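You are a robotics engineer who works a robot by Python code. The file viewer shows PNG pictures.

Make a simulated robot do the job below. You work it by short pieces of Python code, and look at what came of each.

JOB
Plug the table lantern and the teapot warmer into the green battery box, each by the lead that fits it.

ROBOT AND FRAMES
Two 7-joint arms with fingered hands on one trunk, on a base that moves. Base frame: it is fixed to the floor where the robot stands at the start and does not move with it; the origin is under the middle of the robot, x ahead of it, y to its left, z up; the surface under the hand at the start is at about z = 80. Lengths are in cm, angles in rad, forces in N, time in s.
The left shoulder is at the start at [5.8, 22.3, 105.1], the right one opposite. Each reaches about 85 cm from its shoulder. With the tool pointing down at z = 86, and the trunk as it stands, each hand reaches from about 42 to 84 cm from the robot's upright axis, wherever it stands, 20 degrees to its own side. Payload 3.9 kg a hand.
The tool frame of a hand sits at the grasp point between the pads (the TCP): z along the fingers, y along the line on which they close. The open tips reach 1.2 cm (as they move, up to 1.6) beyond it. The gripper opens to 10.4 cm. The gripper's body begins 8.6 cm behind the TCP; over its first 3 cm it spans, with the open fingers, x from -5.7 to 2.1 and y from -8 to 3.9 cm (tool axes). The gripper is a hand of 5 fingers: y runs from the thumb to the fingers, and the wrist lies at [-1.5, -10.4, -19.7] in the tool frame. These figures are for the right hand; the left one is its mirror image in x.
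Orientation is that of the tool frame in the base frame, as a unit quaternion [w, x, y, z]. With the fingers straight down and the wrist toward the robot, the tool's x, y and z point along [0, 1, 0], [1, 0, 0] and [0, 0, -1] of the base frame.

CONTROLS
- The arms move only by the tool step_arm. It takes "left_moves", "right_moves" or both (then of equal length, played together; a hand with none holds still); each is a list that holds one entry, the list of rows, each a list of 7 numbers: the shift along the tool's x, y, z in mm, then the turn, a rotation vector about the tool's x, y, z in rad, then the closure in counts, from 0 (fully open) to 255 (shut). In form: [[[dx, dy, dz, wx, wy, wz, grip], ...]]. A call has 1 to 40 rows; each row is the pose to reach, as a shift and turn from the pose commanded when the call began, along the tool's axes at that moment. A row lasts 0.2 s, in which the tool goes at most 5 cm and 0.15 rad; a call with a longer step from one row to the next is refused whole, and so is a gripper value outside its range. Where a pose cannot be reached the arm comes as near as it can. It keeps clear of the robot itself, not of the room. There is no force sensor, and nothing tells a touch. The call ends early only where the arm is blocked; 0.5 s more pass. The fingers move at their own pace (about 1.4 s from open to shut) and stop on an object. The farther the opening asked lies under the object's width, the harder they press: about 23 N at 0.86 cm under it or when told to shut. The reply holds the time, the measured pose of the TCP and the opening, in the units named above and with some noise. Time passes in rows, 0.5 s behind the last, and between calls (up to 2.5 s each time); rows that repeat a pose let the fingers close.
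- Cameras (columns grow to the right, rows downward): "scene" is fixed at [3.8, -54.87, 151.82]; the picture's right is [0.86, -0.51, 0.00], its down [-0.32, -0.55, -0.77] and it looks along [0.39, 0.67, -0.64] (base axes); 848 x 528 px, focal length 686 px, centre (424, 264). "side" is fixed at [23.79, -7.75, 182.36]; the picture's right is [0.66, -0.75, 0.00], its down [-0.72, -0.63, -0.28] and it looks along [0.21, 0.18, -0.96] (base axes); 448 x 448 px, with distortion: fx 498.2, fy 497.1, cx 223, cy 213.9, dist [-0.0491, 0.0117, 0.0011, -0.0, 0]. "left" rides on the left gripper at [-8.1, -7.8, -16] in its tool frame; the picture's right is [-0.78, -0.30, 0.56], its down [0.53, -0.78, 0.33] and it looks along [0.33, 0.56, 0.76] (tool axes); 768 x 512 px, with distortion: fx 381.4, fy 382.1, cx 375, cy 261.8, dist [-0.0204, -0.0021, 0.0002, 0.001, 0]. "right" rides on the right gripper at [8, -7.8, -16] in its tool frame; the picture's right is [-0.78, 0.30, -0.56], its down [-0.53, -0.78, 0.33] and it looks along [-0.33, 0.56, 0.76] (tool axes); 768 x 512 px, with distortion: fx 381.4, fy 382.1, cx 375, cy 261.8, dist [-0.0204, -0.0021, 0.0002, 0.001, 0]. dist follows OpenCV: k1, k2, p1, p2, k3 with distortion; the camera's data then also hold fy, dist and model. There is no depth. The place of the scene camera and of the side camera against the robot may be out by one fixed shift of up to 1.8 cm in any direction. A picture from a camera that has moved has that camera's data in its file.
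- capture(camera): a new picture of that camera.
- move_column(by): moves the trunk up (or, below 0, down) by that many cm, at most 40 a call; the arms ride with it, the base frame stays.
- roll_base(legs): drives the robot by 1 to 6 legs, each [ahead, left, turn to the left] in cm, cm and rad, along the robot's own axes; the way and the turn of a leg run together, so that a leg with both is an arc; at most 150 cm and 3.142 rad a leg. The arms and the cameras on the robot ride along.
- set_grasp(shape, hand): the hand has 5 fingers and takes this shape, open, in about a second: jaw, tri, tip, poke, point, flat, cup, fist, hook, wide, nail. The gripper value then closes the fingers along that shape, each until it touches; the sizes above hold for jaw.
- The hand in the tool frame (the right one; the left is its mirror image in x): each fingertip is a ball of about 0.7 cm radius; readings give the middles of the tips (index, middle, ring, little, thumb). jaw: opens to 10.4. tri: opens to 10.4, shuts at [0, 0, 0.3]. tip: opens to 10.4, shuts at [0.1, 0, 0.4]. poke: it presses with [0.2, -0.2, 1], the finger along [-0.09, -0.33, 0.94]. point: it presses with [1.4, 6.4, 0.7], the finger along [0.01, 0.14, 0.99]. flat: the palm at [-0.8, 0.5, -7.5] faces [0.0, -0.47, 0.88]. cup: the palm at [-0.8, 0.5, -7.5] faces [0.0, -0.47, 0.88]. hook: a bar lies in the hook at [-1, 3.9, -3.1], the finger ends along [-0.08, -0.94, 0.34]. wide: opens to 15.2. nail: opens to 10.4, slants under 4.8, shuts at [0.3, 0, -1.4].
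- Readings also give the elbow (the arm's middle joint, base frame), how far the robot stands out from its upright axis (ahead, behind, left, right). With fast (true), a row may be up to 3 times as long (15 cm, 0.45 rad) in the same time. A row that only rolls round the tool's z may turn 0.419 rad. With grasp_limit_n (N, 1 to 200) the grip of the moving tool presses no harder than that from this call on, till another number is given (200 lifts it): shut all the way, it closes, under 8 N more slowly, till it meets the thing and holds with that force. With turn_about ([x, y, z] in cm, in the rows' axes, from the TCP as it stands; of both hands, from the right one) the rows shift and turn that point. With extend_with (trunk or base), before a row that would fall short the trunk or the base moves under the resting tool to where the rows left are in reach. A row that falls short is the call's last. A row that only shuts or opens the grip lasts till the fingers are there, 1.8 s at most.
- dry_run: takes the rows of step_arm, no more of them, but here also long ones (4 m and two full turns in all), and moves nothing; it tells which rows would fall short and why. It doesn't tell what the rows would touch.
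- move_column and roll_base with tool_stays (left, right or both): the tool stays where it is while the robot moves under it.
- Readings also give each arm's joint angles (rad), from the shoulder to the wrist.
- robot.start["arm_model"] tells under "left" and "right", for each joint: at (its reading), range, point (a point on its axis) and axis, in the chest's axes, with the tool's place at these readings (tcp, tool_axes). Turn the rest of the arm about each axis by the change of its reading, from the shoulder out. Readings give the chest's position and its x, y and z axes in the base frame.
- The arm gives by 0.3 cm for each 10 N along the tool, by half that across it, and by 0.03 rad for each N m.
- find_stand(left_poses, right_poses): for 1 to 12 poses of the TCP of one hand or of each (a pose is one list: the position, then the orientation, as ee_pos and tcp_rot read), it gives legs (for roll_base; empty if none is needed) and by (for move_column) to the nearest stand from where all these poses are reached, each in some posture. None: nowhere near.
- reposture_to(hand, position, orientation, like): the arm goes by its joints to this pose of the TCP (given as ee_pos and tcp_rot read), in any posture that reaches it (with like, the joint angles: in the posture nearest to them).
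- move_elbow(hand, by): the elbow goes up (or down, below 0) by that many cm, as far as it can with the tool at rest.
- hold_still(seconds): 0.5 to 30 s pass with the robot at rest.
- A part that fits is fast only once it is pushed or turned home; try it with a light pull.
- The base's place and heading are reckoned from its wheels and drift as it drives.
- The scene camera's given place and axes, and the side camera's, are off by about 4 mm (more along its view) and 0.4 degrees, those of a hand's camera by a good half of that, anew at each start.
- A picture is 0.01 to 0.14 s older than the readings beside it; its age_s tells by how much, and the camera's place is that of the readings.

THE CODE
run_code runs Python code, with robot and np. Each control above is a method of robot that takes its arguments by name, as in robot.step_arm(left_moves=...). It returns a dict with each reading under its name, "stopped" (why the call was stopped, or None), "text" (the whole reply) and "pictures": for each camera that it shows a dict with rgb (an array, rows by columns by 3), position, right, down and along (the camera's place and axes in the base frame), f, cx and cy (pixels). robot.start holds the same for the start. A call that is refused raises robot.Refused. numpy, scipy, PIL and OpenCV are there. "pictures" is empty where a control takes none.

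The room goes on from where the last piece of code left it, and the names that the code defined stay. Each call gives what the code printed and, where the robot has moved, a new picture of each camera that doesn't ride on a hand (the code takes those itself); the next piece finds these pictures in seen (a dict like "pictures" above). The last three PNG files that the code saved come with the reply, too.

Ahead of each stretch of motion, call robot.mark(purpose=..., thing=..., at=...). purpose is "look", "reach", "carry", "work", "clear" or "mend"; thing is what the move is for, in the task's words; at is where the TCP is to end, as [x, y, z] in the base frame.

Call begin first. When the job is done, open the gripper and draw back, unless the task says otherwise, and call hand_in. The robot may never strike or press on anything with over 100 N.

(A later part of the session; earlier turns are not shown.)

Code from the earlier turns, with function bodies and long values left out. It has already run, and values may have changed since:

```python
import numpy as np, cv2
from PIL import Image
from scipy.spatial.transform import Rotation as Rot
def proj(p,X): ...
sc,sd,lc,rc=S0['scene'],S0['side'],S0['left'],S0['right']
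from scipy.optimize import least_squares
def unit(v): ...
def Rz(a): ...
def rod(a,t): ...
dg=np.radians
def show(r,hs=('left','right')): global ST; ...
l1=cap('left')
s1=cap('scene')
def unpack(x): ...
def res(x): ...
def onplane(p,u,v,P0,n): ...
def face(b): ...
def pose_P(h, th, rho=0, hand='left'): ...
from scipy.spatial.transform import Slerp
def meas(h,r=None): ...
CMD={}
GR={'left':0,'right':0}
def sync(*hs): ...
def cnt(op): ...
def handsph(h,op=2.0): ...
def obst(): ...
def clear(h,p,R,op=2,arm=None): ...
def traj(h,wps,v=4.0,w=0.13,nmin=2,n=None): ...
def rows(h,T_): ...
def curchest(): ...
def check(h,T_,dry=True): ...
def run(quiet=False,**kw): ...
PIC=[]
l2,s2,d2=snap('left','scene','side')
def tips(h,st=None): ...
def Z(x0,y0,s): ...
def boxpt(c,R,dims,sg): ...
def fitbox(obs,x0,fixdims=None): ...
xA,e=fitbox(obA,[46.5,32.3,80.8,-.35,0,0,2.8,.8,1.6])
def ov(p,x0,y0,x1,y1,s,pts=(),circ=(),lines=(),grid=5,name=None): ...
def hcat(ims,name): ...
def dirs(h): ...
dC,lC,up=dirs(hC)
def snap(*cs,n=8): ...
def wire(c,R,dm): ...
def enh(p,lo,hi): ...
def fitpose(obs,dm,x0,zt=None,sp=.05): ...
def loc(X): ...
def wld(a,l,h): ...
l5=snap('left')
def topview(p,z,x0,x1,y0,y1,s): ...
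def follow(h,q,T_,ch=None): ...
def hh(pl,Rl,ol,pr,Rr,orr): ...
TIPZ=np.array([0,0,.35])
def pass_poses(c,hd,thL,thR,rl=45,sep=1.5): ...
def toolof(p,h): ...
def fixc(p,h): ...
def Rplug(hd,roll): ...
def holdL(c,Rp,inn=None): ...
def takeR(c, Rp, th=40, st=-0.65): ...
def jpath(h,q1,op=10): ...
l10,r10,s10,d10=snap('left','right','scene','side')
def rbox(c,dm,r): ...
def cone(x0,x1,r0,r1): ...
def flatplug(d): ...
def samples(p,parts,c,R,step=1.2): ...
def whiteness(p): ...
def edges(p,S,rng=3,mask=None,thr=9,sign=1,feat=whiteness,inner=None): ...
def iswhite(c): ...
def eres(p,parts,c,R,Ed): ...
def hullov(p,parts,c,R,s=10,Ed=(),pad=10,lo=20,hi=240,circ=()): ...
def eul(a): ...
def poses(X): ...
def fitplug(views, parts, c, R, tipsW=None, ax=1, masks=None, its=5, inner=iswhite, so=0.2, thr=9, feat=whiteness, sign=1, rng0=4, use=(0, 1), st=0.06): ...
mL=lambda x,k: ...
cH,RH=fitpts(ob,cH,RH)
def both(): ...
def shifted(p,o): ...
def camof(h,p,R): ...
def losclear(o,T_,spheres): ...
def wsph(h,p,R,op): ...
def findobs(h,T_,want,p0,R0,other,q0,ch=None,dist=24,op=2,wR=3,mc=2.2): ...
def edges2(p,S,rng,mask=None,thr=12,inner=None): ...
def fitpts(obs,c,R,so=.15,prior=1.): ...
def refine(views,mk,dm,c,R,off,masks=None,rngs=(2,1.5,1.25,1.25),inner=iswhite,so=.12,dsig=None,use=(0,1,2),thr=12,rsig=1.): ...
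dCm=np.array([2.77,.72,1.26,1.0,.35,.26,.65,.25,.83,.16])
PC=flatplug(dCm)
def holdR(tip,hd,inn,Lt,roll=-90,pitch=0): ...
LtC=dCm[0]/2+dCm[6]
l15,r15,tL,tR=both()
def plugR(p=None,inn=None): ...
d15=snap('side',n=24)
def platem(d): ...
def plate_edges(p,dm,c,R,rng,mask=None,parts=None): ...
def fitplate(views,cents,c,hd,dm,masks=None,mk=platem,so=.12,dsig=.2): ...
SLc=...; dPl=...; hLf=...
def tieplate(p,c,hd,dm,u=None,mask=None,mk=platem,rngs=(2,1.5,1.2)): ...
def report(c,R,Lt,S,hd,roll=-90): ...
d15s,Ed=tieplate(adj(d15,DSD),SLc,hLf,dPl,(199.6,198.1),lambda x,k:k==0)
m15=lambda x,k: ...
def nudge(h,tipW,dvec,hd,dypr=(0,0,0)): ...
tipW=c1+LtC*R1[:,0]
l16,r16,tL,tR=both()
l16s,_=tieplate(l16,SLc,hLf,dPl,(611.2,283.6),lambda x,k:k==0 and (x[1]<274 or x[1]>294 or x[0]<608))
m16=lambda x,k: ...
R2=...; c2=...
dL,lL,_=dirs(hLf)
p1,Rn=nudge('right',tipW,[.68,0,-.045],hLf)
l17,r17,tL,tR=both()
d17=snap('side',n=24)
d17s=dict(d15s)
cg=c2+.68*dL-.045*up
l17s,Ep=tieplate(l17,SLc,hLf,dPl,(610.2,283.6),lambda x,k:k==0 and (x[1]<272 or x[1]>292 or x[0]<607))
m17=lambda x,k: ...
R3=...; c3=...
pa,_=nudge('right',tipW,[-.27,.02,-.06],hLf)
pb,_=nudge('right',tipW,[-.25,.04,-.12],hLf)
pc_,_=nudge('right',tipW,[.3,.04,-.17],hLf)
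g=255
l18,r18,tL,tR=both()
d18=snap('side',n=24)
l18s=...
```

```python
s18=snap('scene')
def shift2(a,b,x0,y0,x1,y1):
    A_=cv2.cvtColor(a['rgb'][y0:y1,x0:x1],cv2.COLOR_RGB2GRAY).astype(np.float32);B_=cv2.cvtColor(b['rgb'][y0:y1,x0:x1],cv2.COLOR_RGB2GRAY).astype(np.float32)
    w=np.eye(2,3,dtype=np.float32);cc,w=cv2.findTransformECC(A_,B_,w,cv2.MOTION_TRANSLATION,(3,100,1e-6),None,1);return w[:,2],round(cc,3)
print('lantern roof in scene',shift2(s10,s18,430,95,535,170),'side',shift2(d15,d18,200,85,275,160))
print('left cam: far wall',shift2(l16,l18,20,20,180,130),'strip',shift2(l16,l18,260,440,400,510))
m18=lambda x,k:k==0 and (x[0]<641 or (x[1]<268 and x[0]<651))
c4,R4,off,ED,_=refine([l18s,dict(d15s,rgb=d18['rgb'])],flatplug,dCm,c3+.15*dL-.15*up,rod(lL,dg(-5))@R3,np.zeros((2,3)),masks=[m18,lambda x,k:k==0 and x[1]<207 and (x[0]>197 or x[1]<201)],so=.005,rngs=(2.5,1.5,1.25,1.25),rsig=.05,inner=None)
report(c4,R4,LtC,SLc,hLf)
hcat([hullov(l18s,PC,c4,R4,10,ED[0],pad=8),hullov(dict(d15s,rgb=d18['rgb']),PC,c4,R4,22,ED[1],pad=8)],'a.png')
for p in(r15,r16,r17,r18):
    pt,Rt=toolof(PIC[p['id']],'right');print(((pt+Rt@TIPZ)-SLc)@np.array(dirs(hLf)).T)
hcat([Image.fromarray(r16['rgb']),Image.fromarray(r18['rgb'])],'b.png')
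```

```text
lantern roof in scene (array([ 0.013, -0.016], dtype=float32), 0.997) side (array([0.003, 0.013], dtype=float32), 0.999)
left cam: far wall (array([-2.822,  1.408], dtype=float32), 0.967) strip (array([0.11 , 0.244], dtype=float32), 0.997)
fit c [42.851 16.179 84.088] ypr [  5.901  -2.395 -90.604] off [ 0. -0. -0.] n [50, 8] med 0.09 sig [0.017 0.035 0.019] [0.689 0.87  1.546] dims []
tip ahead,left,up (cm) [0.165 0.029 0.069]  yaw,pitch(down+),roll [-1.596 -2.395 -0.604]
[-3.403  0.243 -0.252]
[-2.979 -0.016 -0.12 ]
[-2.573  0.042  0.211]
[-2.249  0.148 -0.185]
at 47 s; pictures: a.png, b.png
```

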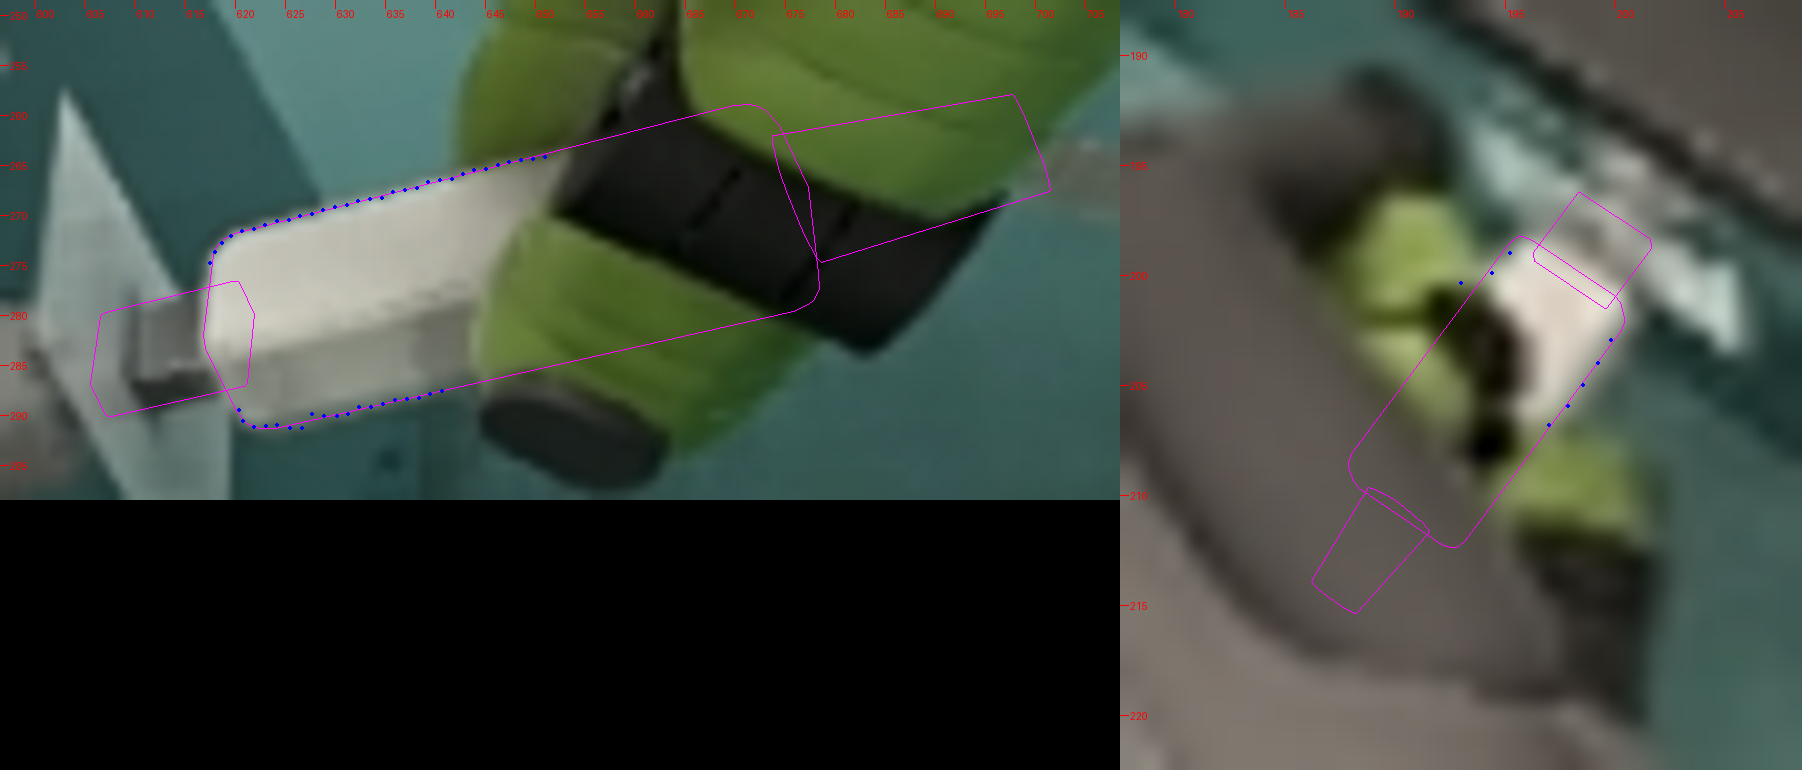

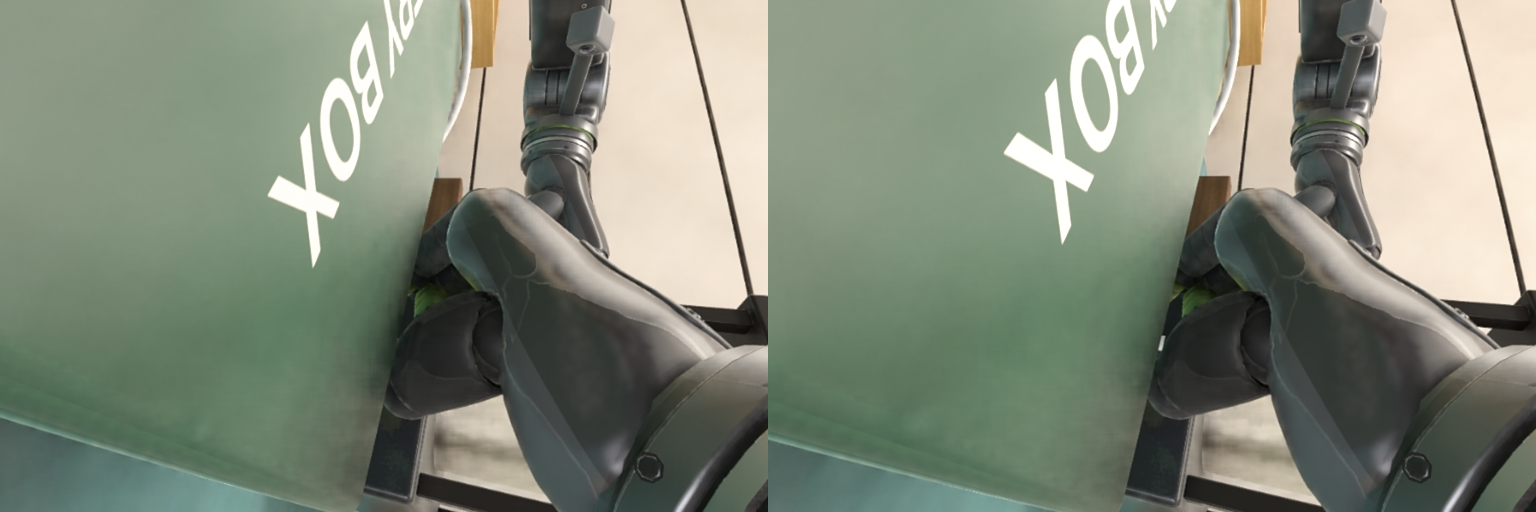

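```python
p1,_=nudge('right',tipW,[.5,-.05,.04],hLf)
run(right=traj('right',[(p1,Rn)],n=5))
l19,r19,tL,tR=both();d19=snap('side',n=24);print(ST['right_fingertips'])
l19s,Ep=tieplate(l19,SLc,hLf,dPl,(610,285),lambda x,k:k==0 and (x[1]<268 or x[1]>297 or x[0]<603),rngs=(3,2,1.5,1.2))
print('plate px',proj(l19s,SLc),'lantern',shift2(d15,d19,200,85,275,160))
hcat([ov(enh(l18,20,200),592,250,672,320,11),ov(enh(l19,20,200),592,250,672,320,11)],'a.png')
```

```text
t 48.0 stopped None
right [42.42, 16.2, 84.31] [0.352, -0.058, 0.933, 0.052] open 0.65 
  tips [[0.14, 0.95, 0.46], [-0.8, -0.2, -5.85], [-2.51, -0.37, -6.63], [-3.71, -0.54, -7.02], [0.0, -1.13, 0.23]] 
  q [1.356, 0.133, -1.97, 1.698, 0.194, -0.609, 0.457] elbow [33.15, -24.87, 111.7]
right err [-0.726  0.214  0.046] rot [2. 5. 5.] mrad open 0.65
[[0.14, 0.95, 0.46], [-0.8, -0.2, -5.85], [-2.51, -0.37, -6.63], [-3.71, -0.54, -7.02], [0.0, -1.13, 0.23]]
plate px [[609.626 285.517]] lantern (array([ 0.057, -0.014], dtype=float32), 0.999)
at 48 s; pictures: scene, side, a.png
```

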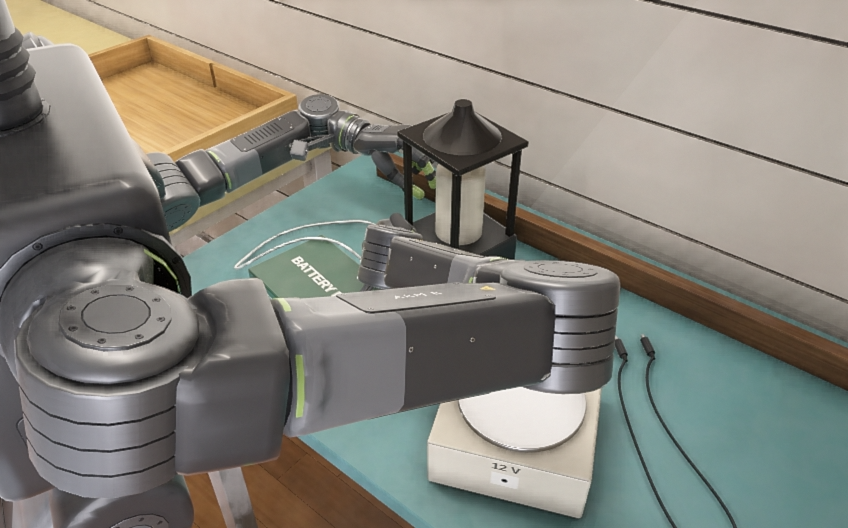

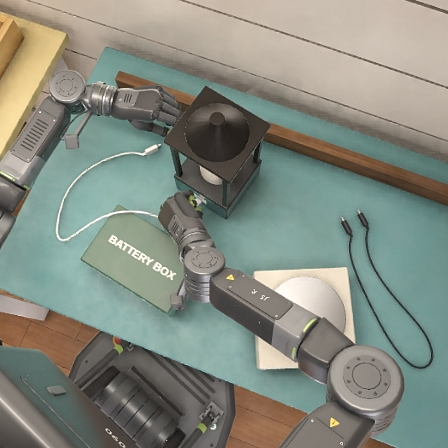

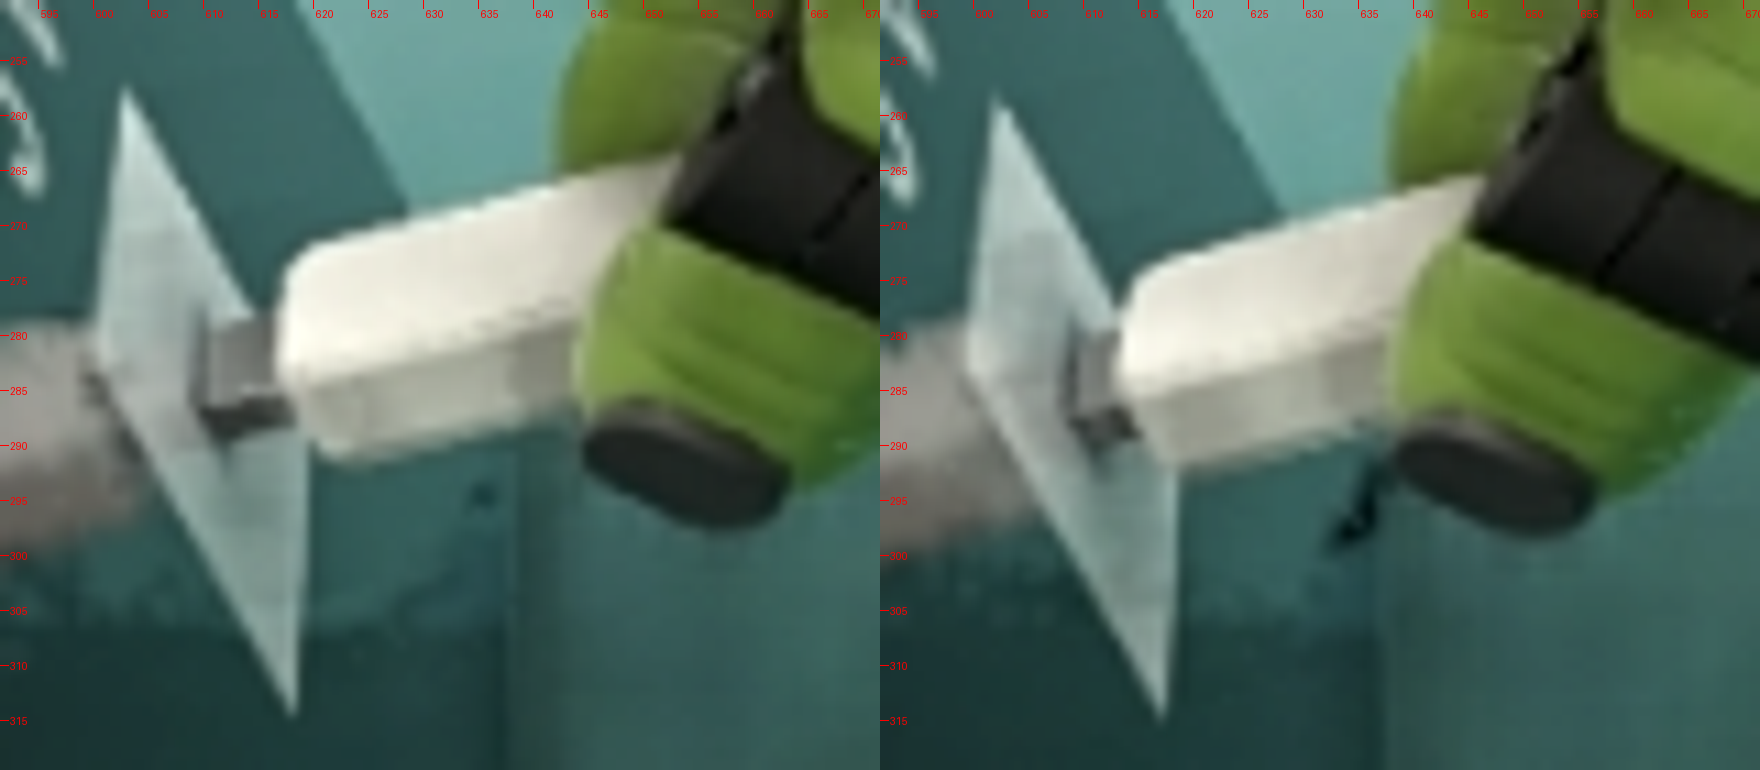

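```python
m19=lambda x,k:k==0 and (x[0]<635 or (x[1]<269 and x[0]<645))
c5,R5,off,ED,_=refine([l19s,dict(d15s,rgb=d19['rgb'])],flatplug,dCm,c4+.15*dL,R4,np.zeros((2,3)),masks=[m19,lambda x,k:k==0 and x[1]<206 and (x[0]>197.5 or x[1]<200)],so=.005,rngs=(2,1.5,1.25,1.25),rsig=.05,inner=None)
report(c5,R5,LtC,SLc,hLf)
hcat([hullov(l19s,PC,c5,R5,10,ED[0],pad=8),hullov(dict(d15s,rgb=d19['rgb']),PC,c5,R5,22,ED[1],pad=8)],'a.png')
```

```text
fit c [42.965 16.293 84.193] ypr [  4.39   -0.172 -85.965] off [-0.  0.  0.] n [47, 7] med 0.11 sig [0.02  0.047 0.026] [0.76  0.885 1.454] dims []
tip ahead,left,up (cm) [0.293 0.074 0.096]  yaw,pitch(down+),roll [-3.107 -0.172  4.035]
at 48 s; pictures: a.png
```

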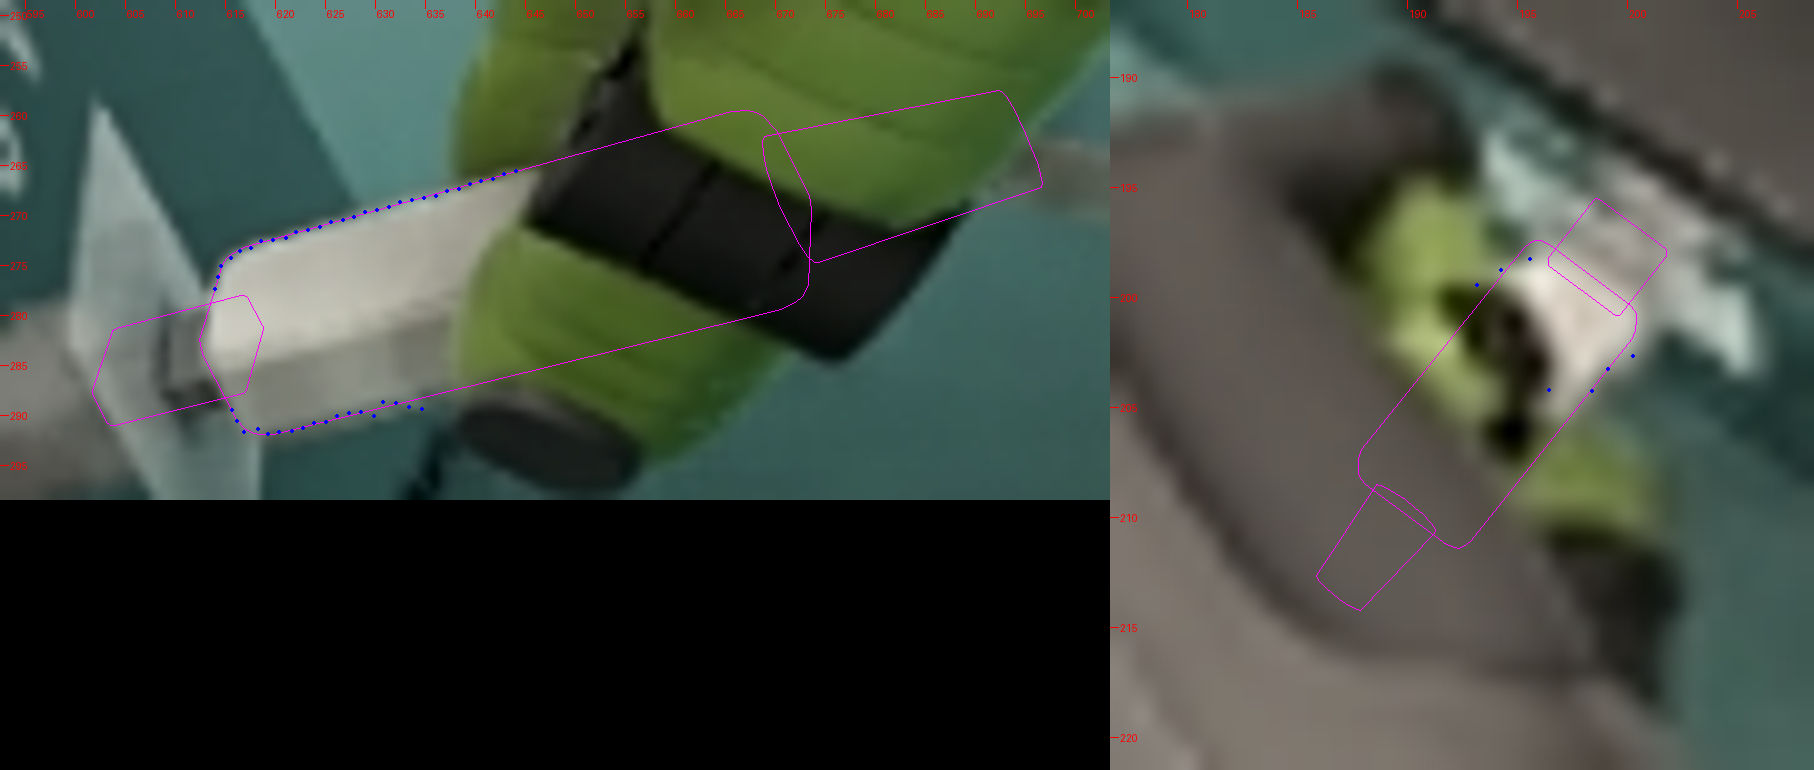

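```python
pa,_=nudge('right',tipW,[.1,-.2,-.03],hLf);p1,_=nudge('right',tipW,[.45,-.26,-.06],hLf)
run(right=traj('right',[(pa,Rn),(p1,Rn)],n=6),grasp_limit_n=23)
l20,r20,tL,tR=both();d20=snap('side',n=24);print(ST['right_fingertips'])
l20s,Ep=tieplate(l20,SLc,hLf,dPl,(609.5,285.5),lambda x,k:k==0 and (x[1]<268 or x[1]>297 or x[0]<602),rngs=(3,2,1.5,1.2))
print('plate px',proj(l20s,SLc),'lantern',shift2(d15,d20,200,85,275,160))
hcat([ov(enh(l19,20,200),592,250,672,320,11),ov(enh(l20,20,200),592,250,672,320,11)],'a.png')
```

```text
t 49.3 stopped None
right [42.73, 15.87, 84.28] [0.35, -0.061, 0.933, 0.053] open 0.57 
  tips [[0.14, 0.95, 0.46], [-0.8, -0.2, -5.85], [-2.51, -0.37, -6.63], [-3.71, -0.54, -7.02], [0.08, -1.25, 0.2]] 
  q [1.358, 0.138, -1.972, 1.686, 0.197, -0.588, 0.452] elbow [33.13, -24.88, 111.59]
right err [-0.896  0.083  0.076] rot [ 1.  9. 12.] mrad open 0.57
[[0.14, 0.95, 0.46], [-0.8, -0.2, -5.85], [-2.51, -0.37, -6.63], [-3.71, -0.54, -7.02], [0.08, -1.25, 0.2]]
plate px [[607.602 285.801]] lantern (array([ 0.42 , -0.414], dtype=float32), 0.971)
at 49 s; pictures: scene, side, a.png
```

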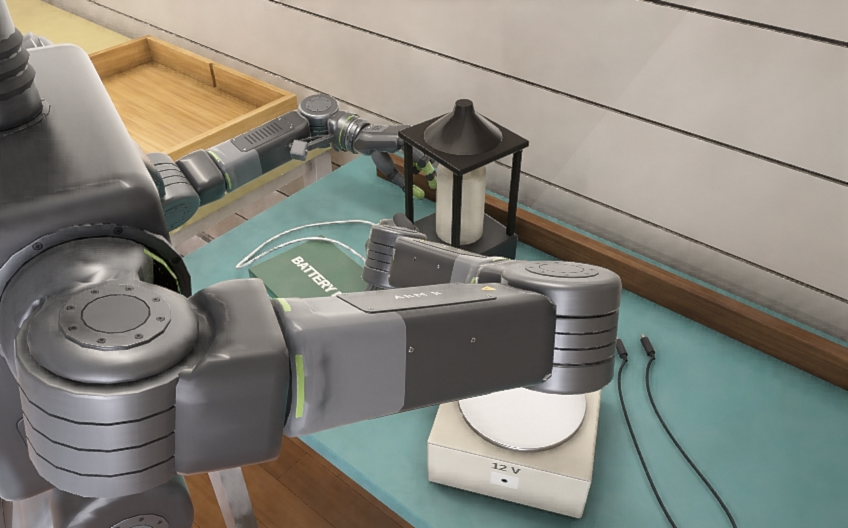

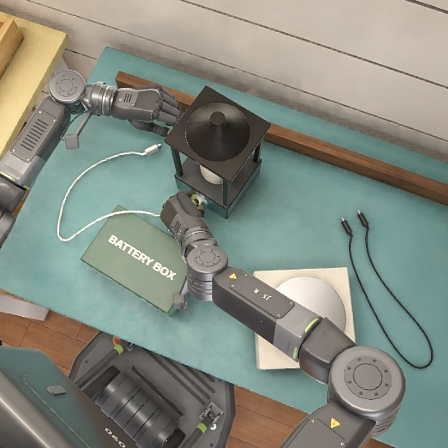

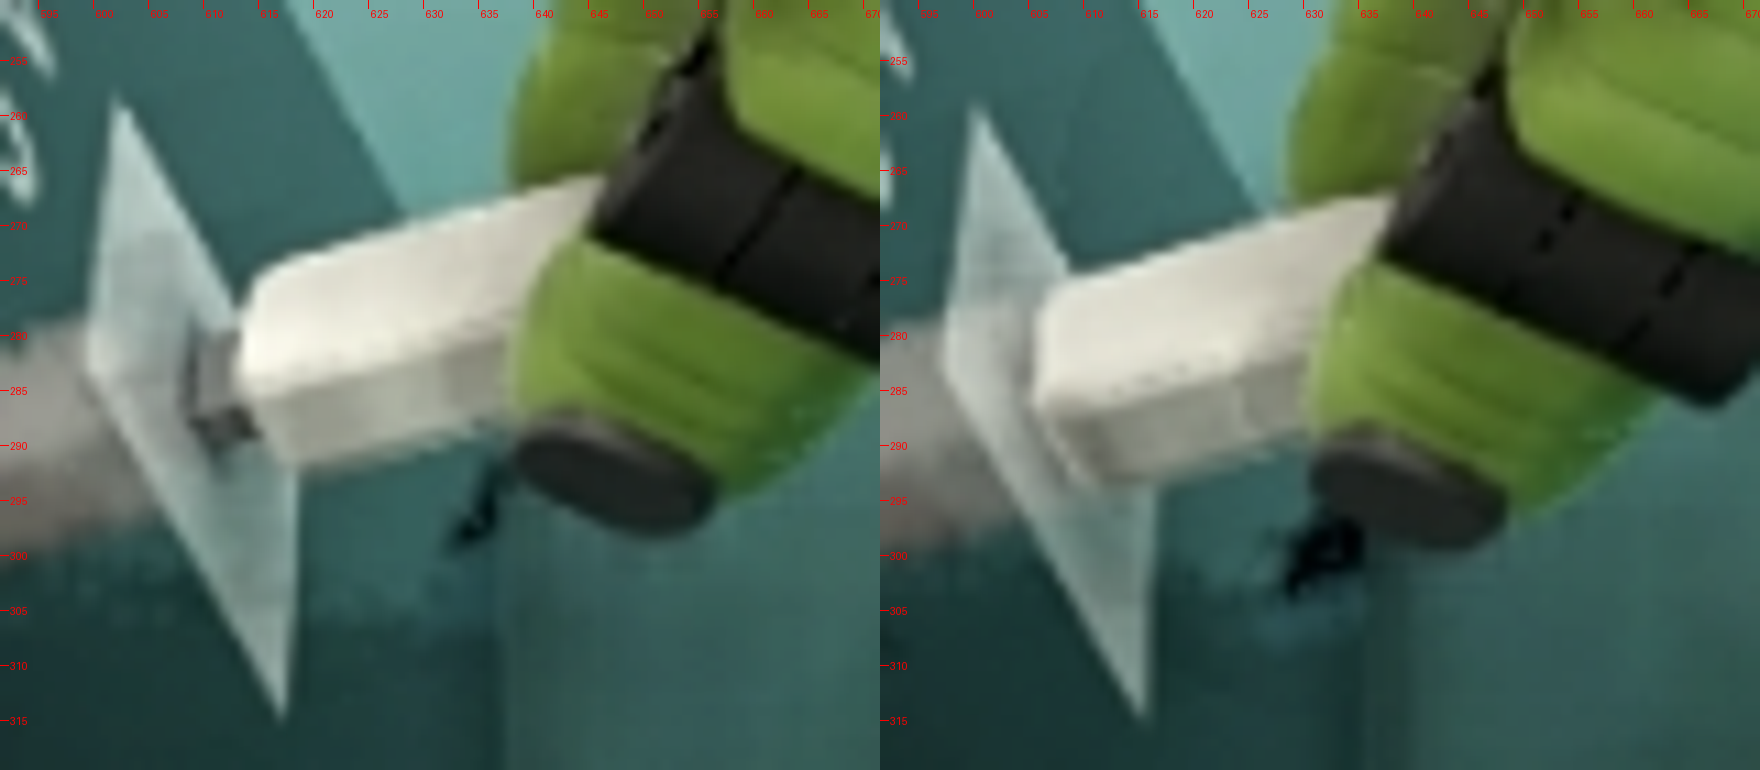

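```python
m20=lambda x,k:k==0 and (x[0]<628 or (x[1]<270 and x[0]<636))
d20s=dict(shifted(d15s,.09*dL),rgb=d20['rgb'])
c6,R6,off,ED,_=refine([l20s,d20s],flatplug,dCm,c5+.3*dL-.12*lL-.07*up,R2,np.zeros((2,3)),masks=[m20,lambda x,k:k==0 and 200<x[1]<204 and x[0]>198.5],so=.005,rngs=(2,1.5,1.25,1.25),rsig=.03,inner=None)
report(c6,R6,LtC,SLc,hLf)
Rid=Rplug(hLf,-90);cid=SLc-dCm[0]/2*dL
hcat([hullov(l20s,PC[:1],c6,R6,11,ED[0],pad=8),hullov(l20s,PC[:1]+[q@Rz(dg(hLf)).T@Rid+(SLc-cid)@Rid for q in platem(dPl)[:1]],cid,Rid,11,pad=3)],'a.png')
```

```text
fit c [43.278 16.106 84.104] ypr [ 10.891  -1.85  -91.077] off [ 0. -0. -0.] n [43, 3] med 0.11 sig [0.025 0.055 0.029] [0.88  1.24  2.426] dims []
tip ahead,left,up (cm) [0.577 0.078 0.066]  yaw,pitch(down+),roll [ 3.394 -1.85  -1.077]
at 49 s; pictures: a.png
```

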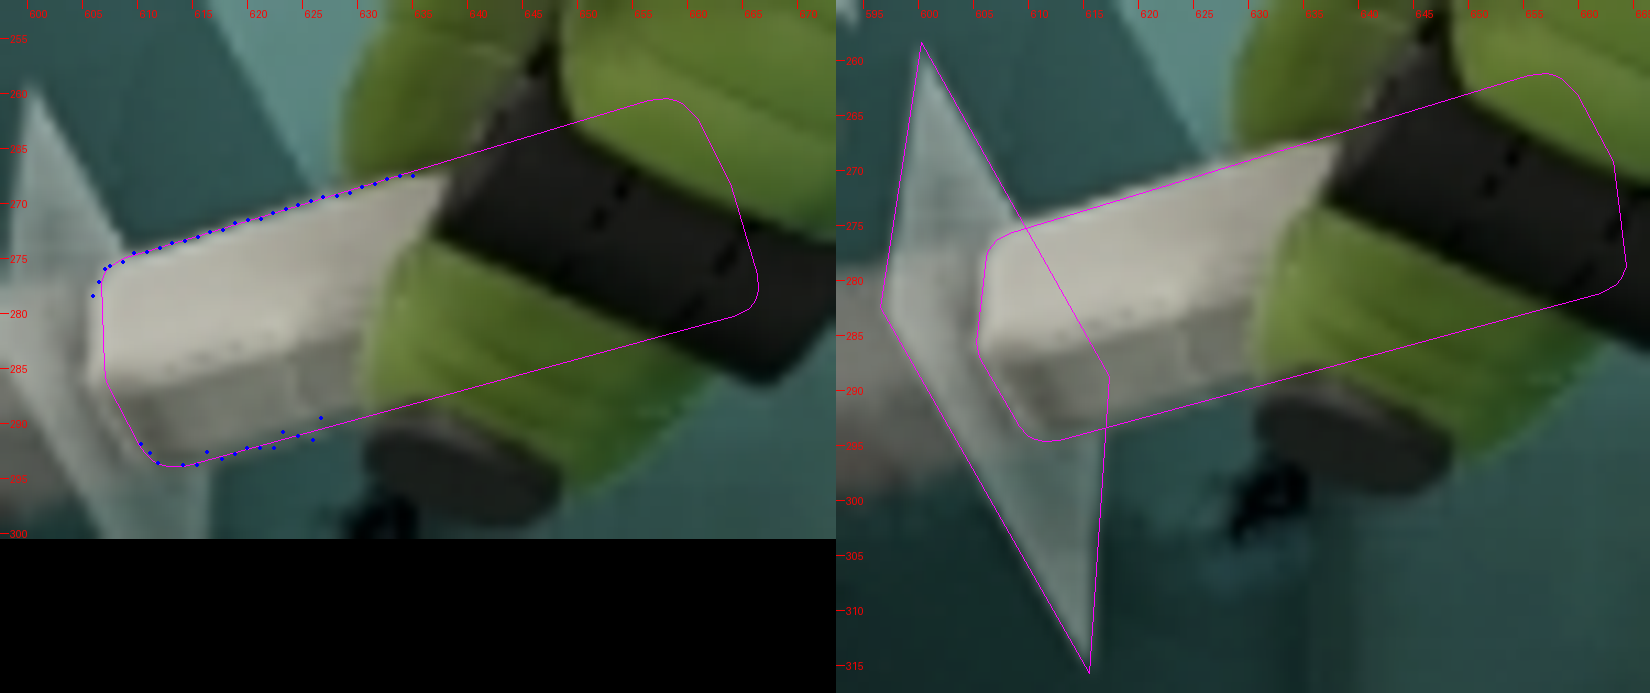

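```python
p1,_=nudge('right',tipW,[-.8,.22,.08],hLf)
run(right=traj('right',[(p1,Rn)],n=4))
p1,_=nudge('right',tipW,[-.55,0,0],hLf)
run(right=[(CMD['right'][0],Rn,255)]*2+traj('right',[(p1,Rn)],n=4),grasp_limit_n=2)
l21,r21,tL,tR=both();print(ST['right_fingertips'])
l21s,Ep=tieplate(l21,SLc,hLf,dPl,(610,284.5),lambda x,k:k==0 and (x[1]<268 or x[1]>297 or x[0]<603),rngs=(3,2,1.5,1.2))
hcat([hullov(l21s,PC[:1]+[q@Rz(dg(hLf)).T@Rid+(SLc-cid)@Rid for q in platem(dPl)[:1]],cid,Rid,11,pad=3),ov(enh(l21,20,200),592,250,672,320,10)],'a.png')
```

```text
t 50.4 stopped None
right [42.64, 15.88, 84.29] [0.353, -0.056, 0.932, 0.051] open 0.54 
  tips [[0.14, 0.95, 0.46], [-0.8, -0.2, -5.85], [-2.51, -0.37, -6.63], [-3.71, -0.54, -7.02], [-0.07, -1.17, 0.16]] 
  q [1.361, 0.133, -1.981, 1.696, 0.178, -0.609, 0.476] elbow [33.18, -24.67, 111.76]
right err [-0.164 -0.021  0.006] rot [2. 3. 1.] mrad open 0.54
t 52.1 stopped None
right [42.31, 15.91, 84.24] [0.354, -0.056, 0.932, 0.049] open 0.65 
  tips [[0.1, 1.04, 0.56], [-0.86, -0.28, -5.27], [-2.44, -0.62, -5.98], [-3.69, -0.7, -6.61], [-0.17, -1.43, 0.26]] 
  q [1.354, 0.136, -1.977, 1.712, 0.168, -0.628, 0.476] elbow [33.02, -24.68, 111.48]
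right err [ 0.051  0.081 -0.044] rot [-2.  1. -1.] mrad open 0.65
[[0.1, 1.04, 0.56], [-0.86, -0.28, -5.27], [-2.44, -0.62, -5.98], [-3.69, -0.7, -6.61], [-0.17, -1.43, 0.26]]
at 52 s; pictures: scene, side, a.png
```

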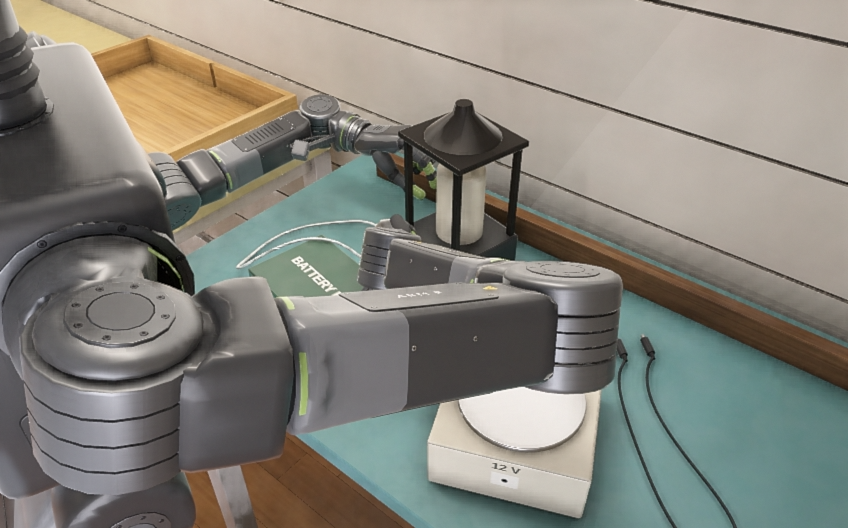

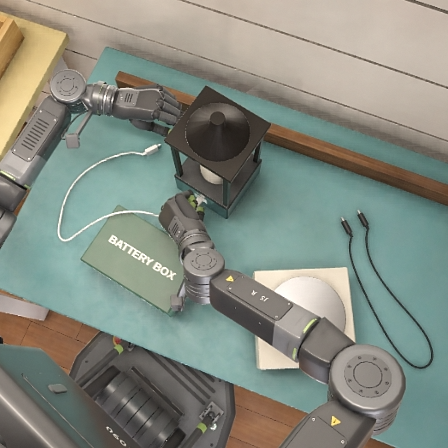

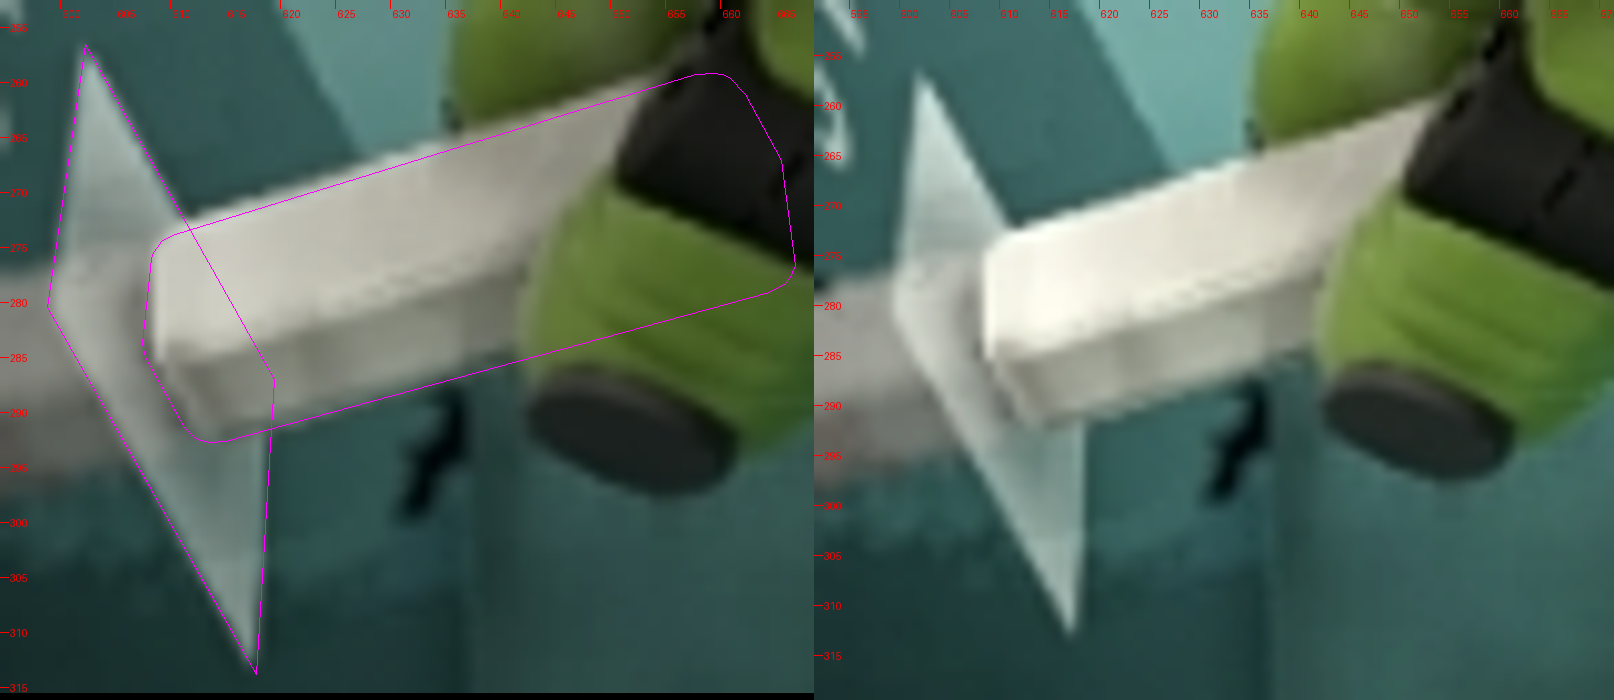

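```python
p0=CMD['right'][0];g=cnt(2.3)
pW=np.array([31,12,104.]);RW=takeR(cH,Rplug(12,-40))[1]
robot.mark(purpose='clear',thing='small plug of the white lead',at=list(map(float,pW)))
Tr=[(p0,Rn,g)];GR['right']=g
Tr+=traj('right',[(p0+[0,0,4],Rn),(p0+[-3,-1,11],Slerp([0,1],Rot.from_matrix([Rn,RW]))(.3).as_matrix()),(pW,RW,cnt(2.6))],n=11);check('right',Tr,False)
run(right=Tr,grasp_limit_n=16)
l22,r22,tL,tR=both()
l22s,Ep=tieplate(l22,SLc,hLf,dPl,(610,284),lambda x,k:k==0 and (x[1]<268 or x[1]>297 or x[0]<603),rngs=(3,2,1.5,1.2))
c7,R7,off,ED,_=refine([l22s],flatplug,dCm,cid,Rid,np.zeros((1,3)),masks=[lambda x,k:x[0]>620],rsig=.02,use=(0,1))
v=unit(c7-l22s['position']);c7b=c7-v*((c7+LtC*R7[:,0]-SLc)@lL)/(v@lL);report(c7b,R7,LtC,SLc,hLf)
hcat([hullov(l22s,PC[:2]+[q@Rz(dg(hLf)).T@Rid+(SLc-cid)@Rid for q in platem(dPl)[:1]],cid,Rid,11,pad=3)],'a.png')
hcat([Image.fromarray(l22['rgb']),Image.fromarray(r22['rgb'])],'b.png')
```

```text
right 12 rows; clear {'box': (1.0, 0), 'lbase': (1.9, 2), 'roof': (4.6, 4), 'candle': (4.7, 2), 'post': (3.5, 2), 'table': (3.2, 0)} q [ 0.877  0.596 -1.405  2.314 -0.307 -0.385  0.793] e 0.0 elbow [ 23.136 -38.946 101.67 ]
t 55.9 stopped None
right [31.04, 11.99, 103.92] [0.268, 0.052, 0.863, 0.424] open 2.54 
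  tips [[0.01, 1.99, 0.43], [-0.81, -0.32, -4.86], [-2.47, -0.75, -5.57], [-3.65, -0.91, -6.19], [-0.02, -2.1, 0.33]] 
  q [0.885, 0.597, -1.408, 2.32, -0.291, -0.389, 0.778] elbow [23.25, -39.03, 102.17]
right err [ 0.04 -0.01 -0.08] rot [-8. -4.  2.] mrad open 2.54
fit c [43.413 15.759 83.96 ] ypr [  9.152  -0.415 -91.015] off [] n [114] med 0.2 sig [0.061 0.248 0.126] [1.068 0.701 1.48 ] dims []
tip ahead,left,up (cm) [0.6   0.    0.042]  yaw,pitch(down+),roll [ 1.654 -0.415 -1.015]
at 56 s; pictures: scene, side, a.png, b.png
```

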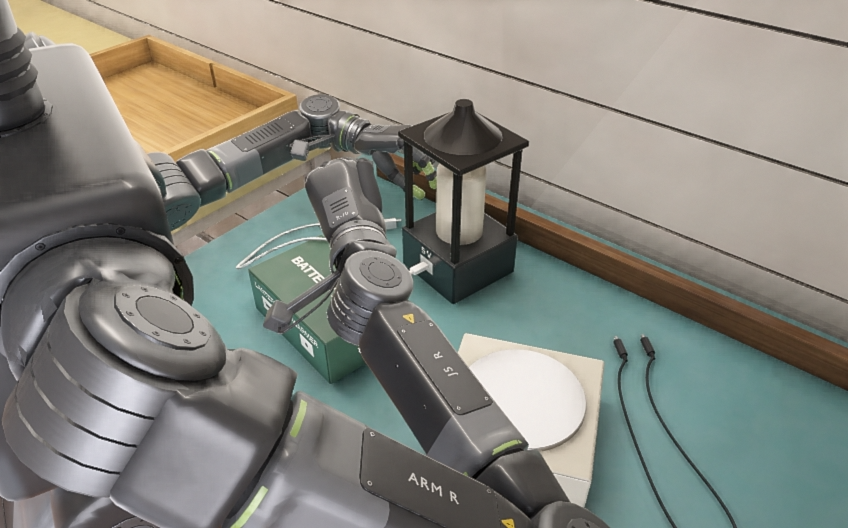

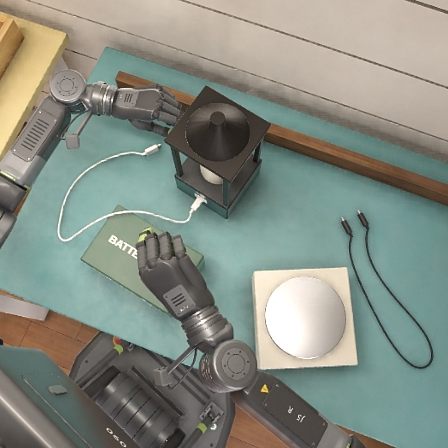

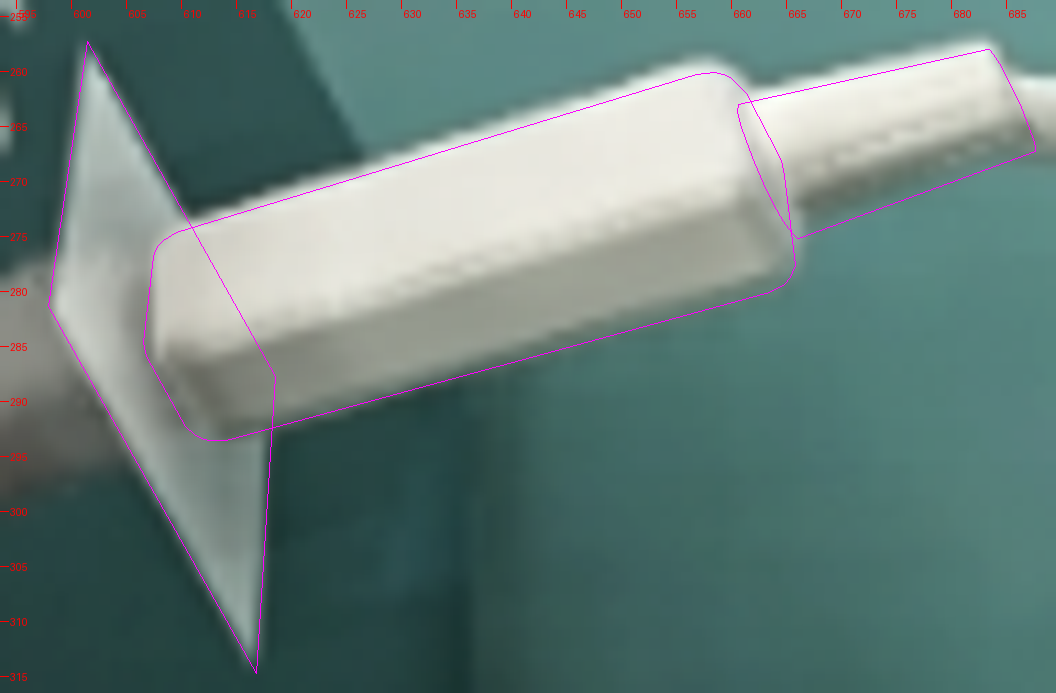

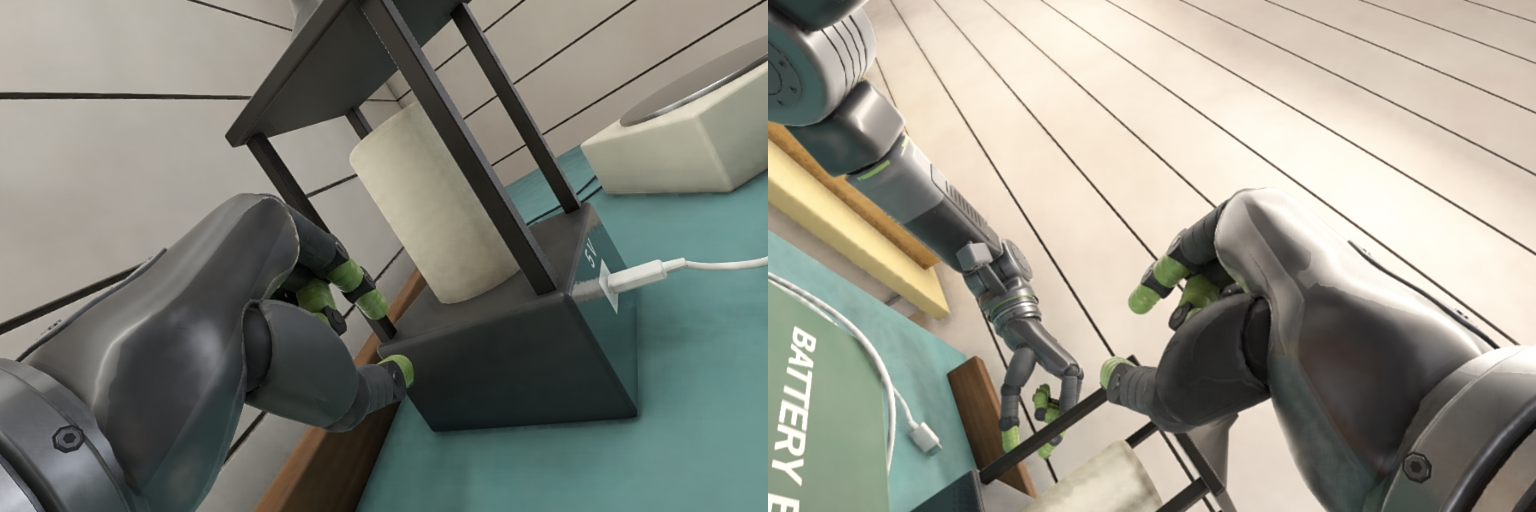

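```python
ims=[ov(enh(p,30,220),258,292,280,320,24) for p in(sc,s1)]
hcat(ims,'a.png')
dAm=np.array([2.8,.87,1.6,1.0,.38,.27,1.1,.45,1.2,.16])
xa=np.r_[dAm,xA[:3]-[.1,.05,0.05],xA[3],0,0,0,0,0,0,0,0]
views=[fixc(l2,'left'),fixc(l1,'left'),fixc(l5,'left')]
def posesA(X): return [(X[10:13]+o,eul(X[13:16])) for o in(0,X[16:19],X[19:22])]
for it in range(6):
    parts=flatplug(xa[:10]);ED=[edges2(p,[q for q in samples(p,parts,*po) if it>2 or q[0]<2],3 if it<3 else 1.5,None,12,iswhite) for p,po in zip(views,posesA(xa))]
    def f(X):
        parts=flatplug(X[:10]);r=[eres(p,parts,*po,Ed)/.4 for p,po,Ed in zip(views,posesA(X),ED)]
        return np.r_[np.concatenate(r),(X[:10]-dAm)/[.1,.1,.1,.1,.1,.1,.2,.03,.03,.05],X[14:16]/.005,X[16:22]/.1]
    s=least_squares(f,xa,loss='cauchy');xa=s.x
print(xa);dAm=xa[:10].copy();PA=flatplug(dAm)
hcat([hullov(p,PA,*po,7,Ed) for p,po,Ed in zip(views,posesA(xa),ED)],'b.png')
d22=snap('side');print('large plug moved in side picture',shift2(sd,d22,138,140,165,158))
```

```text
[ 2.789  0.882  1.676  0.97   0.331  0.26   0.779  0.451  1.205  0.193
 46.607 32.354 80.98  -0.331 -0.     0.012  0.388 -0.032 -0.007 -0.032
  0.035 -0.009]
large plug moved in side picture (array([-0.478, -0.537], dtype=float32), 0.854)
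at 56 s; pictures: a.png, b.png
```

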